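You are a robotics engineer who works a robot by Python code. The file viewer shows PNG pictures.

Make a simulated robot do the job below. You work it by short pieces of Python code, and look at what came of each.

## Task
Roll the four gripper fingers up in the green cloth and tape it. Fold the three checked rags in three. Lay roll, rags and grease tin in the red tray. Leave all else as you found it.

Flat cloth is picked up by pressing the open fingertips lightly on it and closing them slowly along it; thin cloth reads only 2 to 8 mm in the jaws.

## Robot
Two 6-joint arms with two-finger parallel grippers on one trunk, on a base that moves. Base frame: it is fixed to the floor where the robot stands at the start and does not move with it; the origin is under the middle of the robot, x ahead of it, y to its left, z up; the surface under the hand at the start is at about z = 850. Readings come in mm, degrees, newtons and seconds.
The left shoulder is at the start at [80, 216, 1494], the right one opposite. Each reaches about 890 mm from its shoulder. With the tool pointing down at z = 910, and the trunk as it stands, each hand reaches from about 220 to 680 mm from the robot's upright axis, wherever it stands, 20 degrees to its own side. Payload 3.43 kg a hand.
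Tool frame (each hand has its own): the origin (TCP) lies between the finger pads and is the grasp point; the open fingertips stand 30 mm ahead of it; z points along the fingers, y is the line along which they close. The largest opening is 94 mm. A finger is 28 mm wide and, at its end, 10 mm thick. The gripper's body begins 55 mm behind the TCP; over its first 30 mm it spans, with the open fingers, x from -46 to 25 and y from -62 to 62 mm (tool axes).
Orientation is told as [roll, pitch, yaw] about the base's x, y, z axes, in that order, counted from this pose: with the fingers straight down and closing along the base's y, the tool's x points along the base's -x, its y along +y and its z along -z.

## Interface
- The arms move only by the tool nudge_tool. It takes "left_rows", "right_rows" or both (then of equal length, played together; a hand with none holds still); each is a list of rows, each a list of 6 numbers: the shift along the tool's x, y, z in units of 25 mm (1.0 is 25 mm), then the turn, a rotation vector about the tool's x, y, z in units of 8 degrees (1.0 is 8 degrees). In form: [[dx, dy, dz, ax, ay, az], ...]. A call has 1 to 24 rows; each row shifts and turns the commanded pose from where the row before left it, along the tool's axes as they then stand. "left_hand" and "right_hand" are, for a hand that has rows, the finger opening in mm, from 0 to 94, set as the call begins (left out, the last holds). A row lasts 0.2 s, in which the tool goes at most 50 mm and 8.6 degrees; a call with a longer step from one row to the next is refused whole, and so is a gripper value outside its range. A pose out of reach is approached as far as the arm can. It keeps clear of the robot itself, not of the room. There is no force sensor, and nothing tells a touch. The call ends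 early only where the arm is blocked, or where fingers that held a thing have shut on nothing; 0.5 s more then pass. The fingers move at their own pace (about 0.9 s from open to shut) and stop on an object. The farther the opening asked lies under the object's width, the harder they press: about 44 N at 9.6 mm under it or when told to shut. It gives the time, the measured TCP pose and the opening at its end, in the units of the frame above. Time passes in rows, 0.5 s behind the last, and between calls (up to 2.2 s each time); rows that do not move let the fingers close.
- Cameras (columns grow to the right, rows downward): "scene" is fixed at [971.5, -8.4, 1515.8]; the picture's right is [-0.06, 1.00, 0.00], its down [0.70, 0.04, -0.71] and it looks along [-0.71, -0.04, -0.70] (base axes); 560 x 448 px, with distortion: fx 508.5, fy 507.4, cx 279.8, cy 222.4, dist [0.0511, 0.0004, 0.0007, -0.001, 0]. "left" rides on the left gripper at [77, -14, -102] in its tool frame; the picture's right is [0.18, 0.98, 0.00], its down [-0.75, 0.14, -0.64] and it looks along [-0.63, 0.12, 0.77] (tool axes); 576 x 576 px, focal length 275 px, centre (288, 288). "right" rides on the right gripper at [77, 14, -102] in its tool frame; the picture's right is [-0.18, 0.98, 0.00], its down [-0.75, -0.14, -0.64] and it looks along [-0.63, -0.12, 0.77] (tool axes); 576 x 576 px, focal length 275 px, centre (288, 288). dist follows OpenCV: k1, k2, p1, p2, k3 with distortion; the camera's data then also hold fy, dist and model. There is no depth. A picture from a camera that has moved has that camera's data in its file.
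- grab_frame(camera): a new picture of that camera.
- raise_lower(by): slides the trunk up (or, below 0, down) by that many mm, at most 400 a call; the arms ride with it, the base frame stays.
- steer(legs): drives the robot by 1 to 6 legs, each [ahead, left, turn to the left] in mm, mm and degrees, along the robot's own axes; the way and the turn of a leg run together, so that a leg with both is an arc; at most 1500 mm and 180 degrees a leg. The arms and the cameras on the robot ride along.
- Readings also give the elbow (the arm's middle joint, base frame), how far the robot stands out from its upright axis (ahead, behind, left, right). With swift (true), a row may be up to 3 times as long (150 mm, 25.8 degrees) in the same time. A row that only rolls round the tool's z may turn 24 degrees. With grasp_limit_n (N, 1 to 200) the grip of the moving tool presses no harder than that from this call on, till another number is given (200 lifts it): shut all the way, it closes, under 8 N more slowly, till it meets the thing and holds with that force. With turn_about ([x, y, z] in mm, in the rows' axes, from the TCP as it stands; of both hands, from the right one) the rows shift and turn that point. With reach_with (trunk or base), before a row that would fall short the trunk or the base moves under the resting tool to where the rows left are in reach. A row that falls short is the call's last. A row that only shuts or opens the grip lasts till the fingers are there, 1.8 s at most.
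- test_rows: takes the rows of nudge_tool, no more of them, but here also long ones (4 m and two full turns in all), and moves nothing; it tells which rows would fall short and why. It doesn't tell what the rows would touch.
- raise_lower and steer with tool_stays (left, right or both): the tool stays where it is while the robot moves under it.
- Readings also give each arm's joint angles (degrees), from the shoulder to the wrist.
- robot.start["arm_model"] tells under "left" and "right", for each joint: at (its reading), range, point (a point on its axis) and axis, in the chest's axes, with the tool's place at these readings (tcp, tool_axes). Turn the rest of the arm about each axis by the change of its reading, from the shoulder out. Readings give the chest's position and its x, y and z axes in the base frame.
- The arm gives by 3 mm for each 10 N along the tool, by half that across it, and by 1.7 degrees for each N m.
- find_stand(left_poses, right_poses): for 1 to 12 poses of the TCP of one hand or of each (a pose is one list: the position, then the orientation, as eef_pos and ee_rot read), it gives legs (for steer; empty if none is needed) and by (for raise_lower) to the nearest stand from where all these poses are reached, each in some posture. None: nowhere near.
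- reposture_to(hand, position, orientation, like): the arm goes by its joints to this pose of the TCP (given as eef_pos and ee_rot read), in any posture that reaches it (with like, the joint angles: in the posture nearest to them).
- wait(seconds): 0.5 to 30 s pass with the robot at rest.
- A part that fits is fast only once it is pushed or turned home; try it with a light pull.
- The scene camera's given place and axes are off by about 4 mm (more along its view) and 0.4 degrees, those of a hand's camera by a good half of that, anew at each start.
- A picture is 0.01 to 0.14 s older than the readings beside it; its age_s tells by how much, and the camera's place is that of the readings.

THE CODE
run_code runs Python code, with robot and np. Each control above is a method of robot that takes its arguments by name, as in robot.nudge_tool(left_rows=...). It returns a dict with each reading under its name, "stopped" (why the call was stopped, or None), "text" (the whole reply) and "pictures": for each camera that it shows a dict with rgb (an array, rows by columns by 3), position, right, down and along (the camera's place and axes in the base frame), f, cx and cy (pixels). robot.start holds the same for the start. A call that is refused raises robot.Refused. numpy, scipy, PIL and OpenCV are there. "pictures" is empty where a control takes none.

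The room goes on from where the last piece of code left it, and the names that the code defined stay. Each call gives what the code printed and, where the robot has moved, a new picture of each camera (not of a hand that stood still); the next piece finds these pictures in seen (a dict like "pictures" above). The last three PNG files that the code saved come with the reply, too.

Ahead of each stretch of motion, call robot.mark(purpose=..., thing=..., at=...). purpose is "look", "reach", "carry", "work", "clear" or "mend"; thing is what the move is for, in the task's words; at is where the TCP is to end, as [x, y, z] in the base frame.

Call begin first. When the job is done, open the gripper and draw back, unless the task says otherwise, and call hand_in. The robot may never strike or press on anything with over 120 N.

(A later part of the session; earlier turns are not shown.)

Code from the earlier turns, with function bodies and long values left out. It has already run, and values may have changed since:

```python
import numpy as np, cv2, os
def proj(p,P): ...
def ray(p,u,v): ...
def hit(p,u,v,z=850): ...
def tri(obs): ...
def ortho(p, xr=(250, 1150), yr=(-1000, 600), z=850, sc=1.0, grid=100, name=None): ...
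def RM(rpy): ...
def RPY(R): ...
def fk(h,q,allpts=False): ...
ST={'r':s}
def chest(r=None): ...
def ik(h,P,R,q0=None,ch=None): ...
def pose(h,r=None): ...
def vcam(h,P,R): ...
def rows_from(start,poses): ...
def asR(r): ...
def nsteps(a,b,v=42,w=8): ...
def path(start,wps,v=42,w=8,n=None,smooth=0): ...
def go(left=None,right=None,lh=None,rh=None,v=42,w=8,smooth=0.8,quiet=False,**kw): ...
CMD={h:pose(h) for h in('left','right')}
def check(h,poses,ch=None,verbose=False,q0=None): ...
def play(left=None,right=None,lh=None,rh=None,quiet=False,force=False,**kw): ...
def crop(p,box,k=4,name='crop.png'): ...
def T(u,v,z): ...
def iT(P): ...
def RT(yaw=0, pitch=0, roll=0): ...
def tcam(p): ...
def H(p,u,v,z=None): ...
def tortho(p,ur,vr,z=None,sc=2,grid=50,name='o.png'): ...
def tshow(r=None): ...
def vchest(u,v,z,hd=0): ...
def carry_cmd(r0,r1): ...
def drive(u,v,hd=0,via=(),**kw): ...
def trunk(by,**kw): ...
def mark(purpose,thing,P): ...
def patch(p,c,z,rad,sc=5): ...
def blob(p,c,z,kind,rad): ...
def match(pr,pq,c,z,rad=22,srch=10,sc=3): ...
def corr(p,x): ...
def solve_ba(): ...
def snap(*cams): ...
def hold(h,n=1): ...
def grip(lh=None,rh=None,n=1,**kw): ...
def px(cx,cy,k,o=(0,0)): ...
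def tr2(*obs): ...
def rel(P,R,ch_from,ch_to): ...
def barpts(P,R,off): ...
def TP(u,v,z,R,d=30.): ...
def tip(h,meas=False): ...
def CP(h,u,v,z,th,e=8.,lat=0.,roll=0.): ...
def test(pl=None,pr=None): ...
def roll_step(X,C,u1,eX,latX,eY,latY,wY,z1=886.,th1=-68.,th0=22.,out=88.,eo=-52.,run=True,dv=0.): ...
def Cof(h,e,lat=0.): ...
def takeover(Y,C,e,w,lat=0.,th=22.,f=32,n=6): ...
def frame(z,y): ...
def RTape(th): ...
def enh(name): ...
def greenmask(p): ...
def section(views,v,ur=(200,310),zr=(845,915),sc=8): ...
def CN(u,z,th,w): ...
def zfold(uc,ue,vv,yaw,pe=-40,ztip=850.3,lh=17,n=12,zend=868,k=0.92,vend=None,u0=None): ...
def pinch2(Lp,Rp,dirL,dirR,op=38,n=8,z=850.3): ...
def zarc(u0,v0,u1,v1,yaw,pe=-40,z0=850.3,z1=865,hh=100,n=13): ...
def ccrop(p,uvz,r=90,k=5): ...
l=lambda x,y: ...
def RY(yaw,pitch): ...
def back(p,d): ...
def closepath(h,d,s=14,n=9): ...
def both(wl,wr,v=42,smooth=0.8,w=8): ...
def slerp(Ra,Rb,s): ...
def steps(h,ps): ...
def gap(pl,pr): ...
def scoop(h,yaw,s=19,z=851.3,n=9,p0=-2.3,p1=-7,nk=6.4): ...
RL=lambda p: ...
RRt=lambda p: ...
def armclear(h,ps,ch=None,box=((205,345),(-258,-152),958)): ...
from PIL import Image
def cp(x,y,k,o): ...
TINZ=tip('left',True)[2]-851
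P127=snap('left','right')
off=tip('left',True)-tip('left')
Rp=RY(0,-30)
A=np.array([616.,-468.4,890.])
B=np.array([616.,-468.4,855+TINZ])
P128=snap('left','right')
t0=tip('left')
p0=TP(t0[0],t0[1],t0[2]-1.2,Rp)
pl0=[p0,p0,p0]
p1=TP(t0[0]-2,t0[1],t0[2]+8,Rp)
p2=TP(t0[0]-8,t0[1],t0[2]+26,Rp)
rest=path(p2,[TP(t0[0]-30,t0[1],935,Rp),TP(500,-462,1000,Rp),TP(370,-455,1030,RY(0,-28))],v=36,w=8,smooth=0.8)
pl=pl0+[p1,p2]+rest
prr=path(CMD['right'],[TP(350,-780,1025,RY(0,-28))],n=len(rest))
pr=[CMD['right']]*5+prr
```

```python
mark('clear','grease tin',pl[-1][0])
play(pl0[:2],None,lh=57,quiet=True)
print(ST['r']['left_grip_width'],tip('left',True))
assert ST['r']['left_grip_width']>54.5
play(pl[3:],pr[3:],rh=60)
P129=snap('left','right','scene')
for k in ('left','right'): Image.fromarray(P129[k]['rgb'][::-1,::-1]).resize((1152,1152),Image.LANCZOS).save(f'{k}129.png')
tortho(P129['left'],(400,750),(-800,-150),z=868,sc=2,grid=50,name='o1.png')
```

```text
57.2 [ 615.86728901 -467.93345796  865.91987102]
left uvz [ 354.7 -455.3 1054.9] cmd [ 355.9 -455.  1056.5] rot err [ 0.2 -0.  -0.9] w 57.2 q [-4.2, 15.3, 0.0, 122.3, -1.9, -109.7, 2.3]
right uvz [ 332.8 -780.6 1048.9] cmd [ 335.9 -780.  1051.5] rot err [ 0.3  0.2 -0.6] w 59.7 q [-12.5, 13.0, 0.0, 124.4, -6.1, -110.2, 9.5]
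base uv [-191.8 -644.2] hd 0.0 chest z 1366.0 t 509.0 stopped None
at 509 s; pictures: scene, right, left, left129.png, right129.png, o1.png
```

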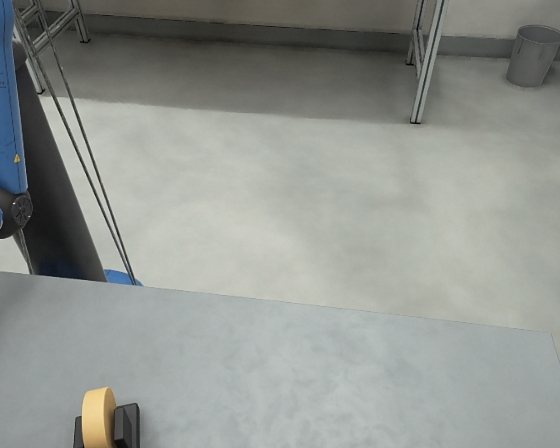

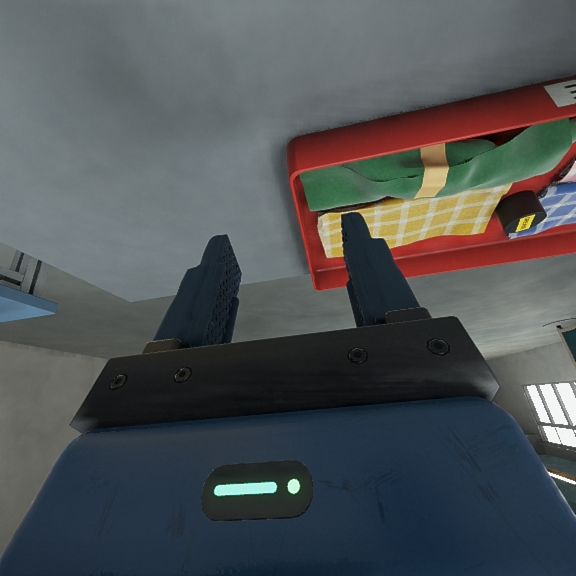

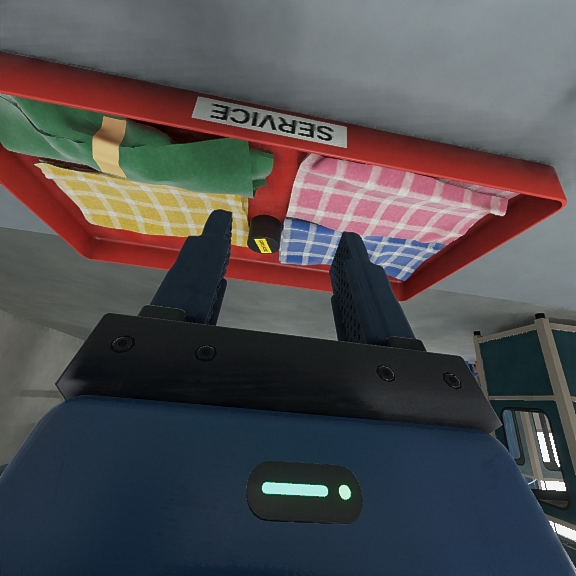

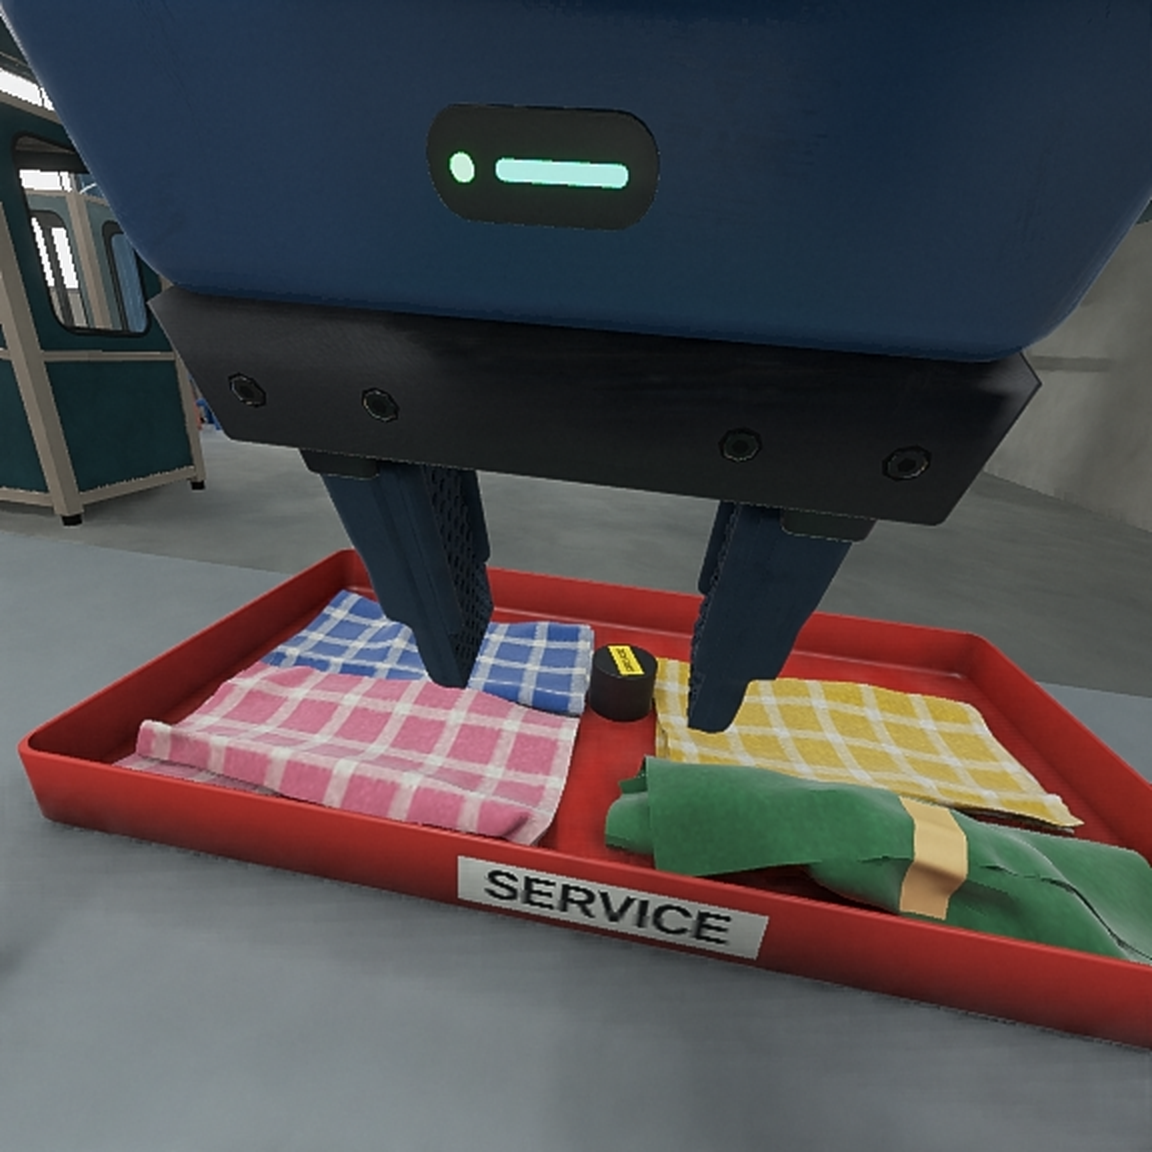

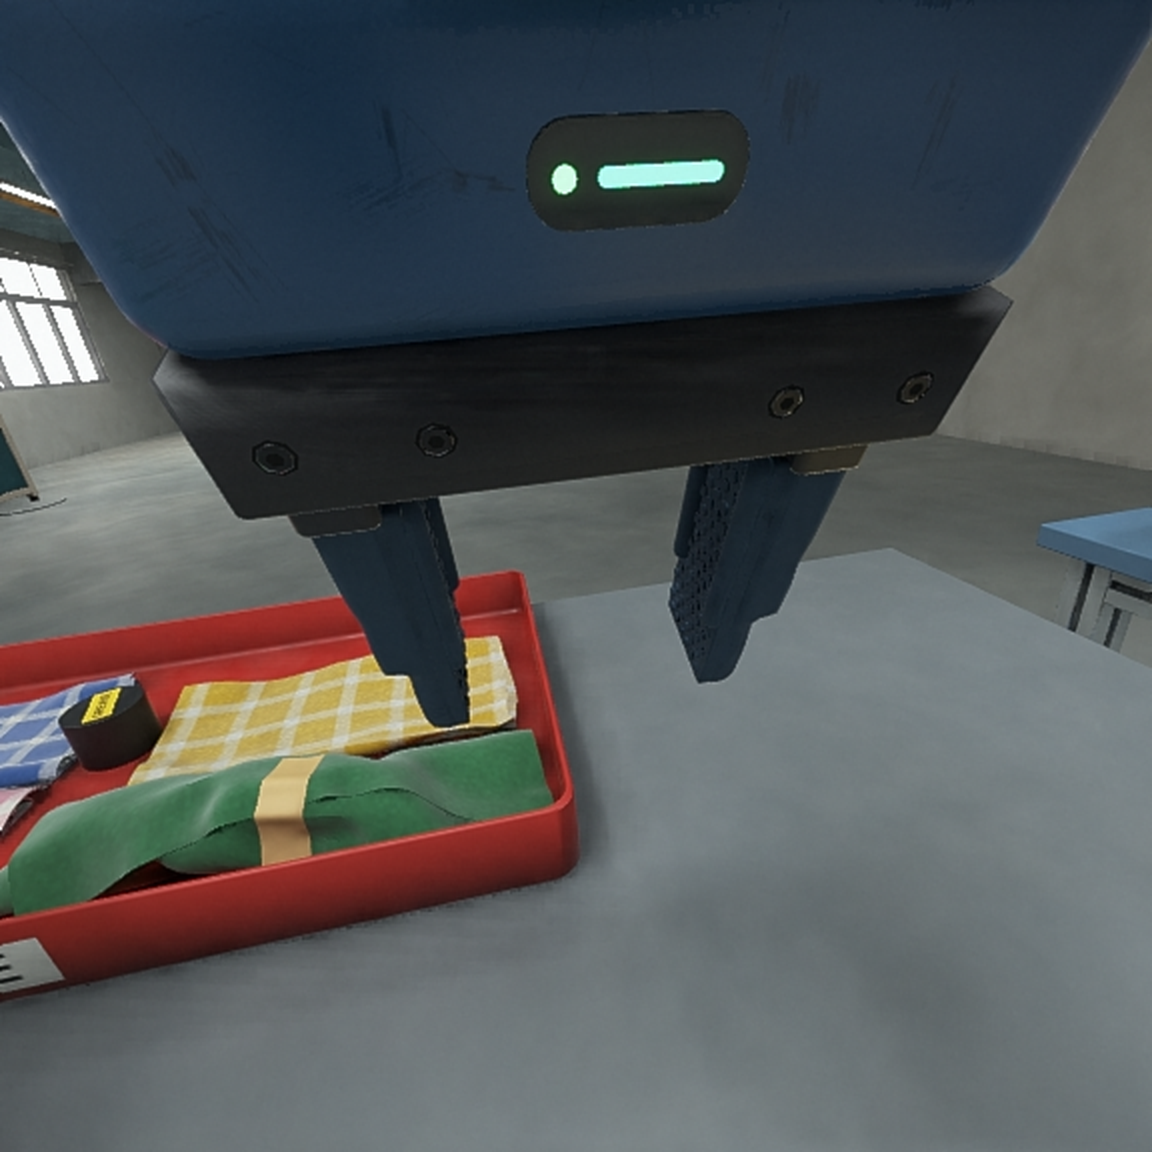

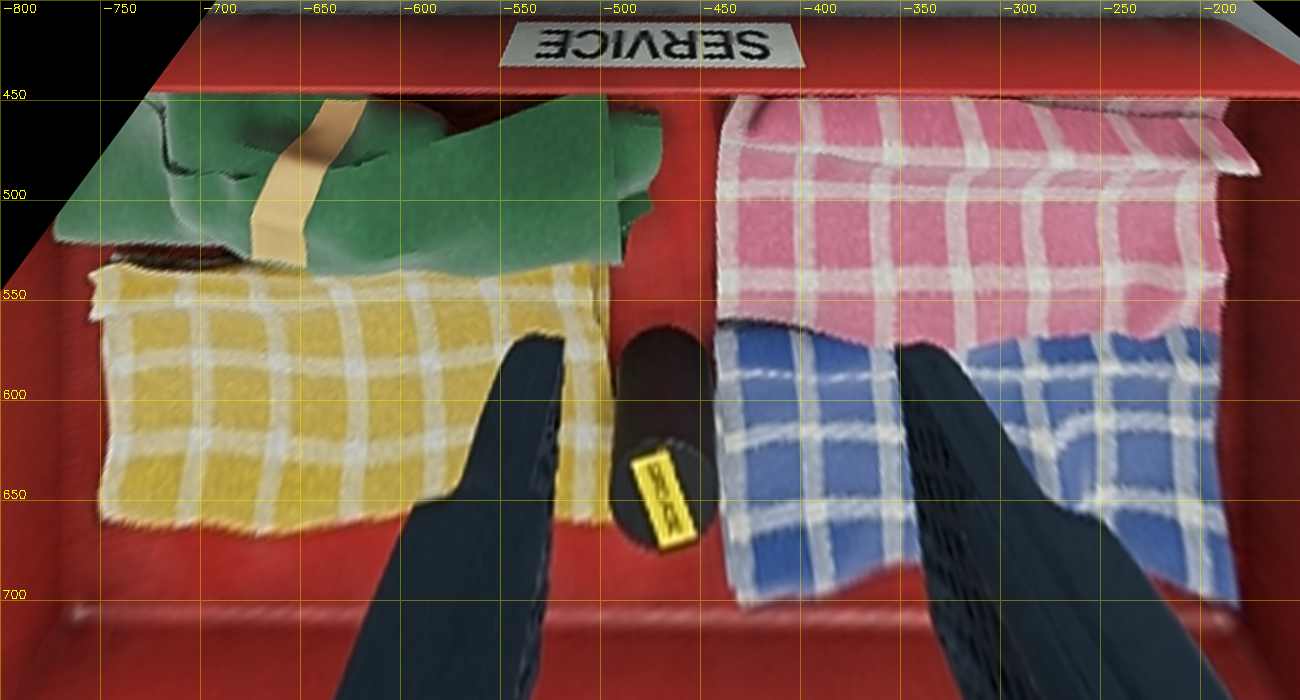

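```python
a=robot.start['pictures']['scene']['rgb']; b=P129['scene']['rgb']
Image.fromarray(np.hstack([a,b])).resize((2240,896),Image.LANCZOS).save('cmp.png')
Image.fromarray(np.hstack([a[370:448,50:170],b[370:448,50:170]])).resize((1440,468),Image.LANCZOS).save('cmp2.png')
```

```text
at 509 s; pictures: cmp2.png
```

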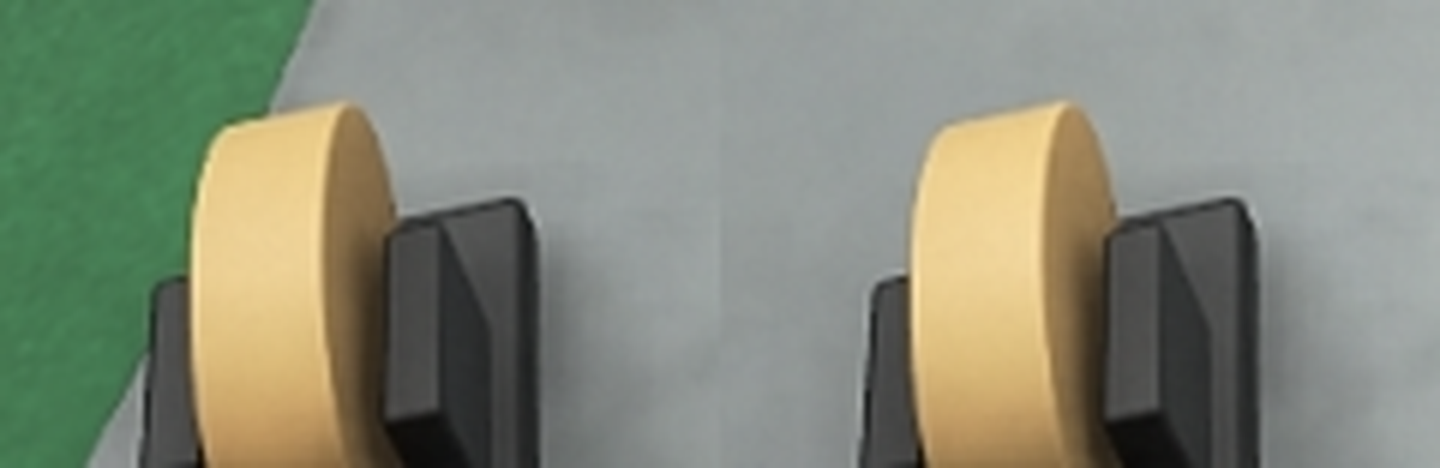

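Request:
hand_in()

```text
Handed in.
```

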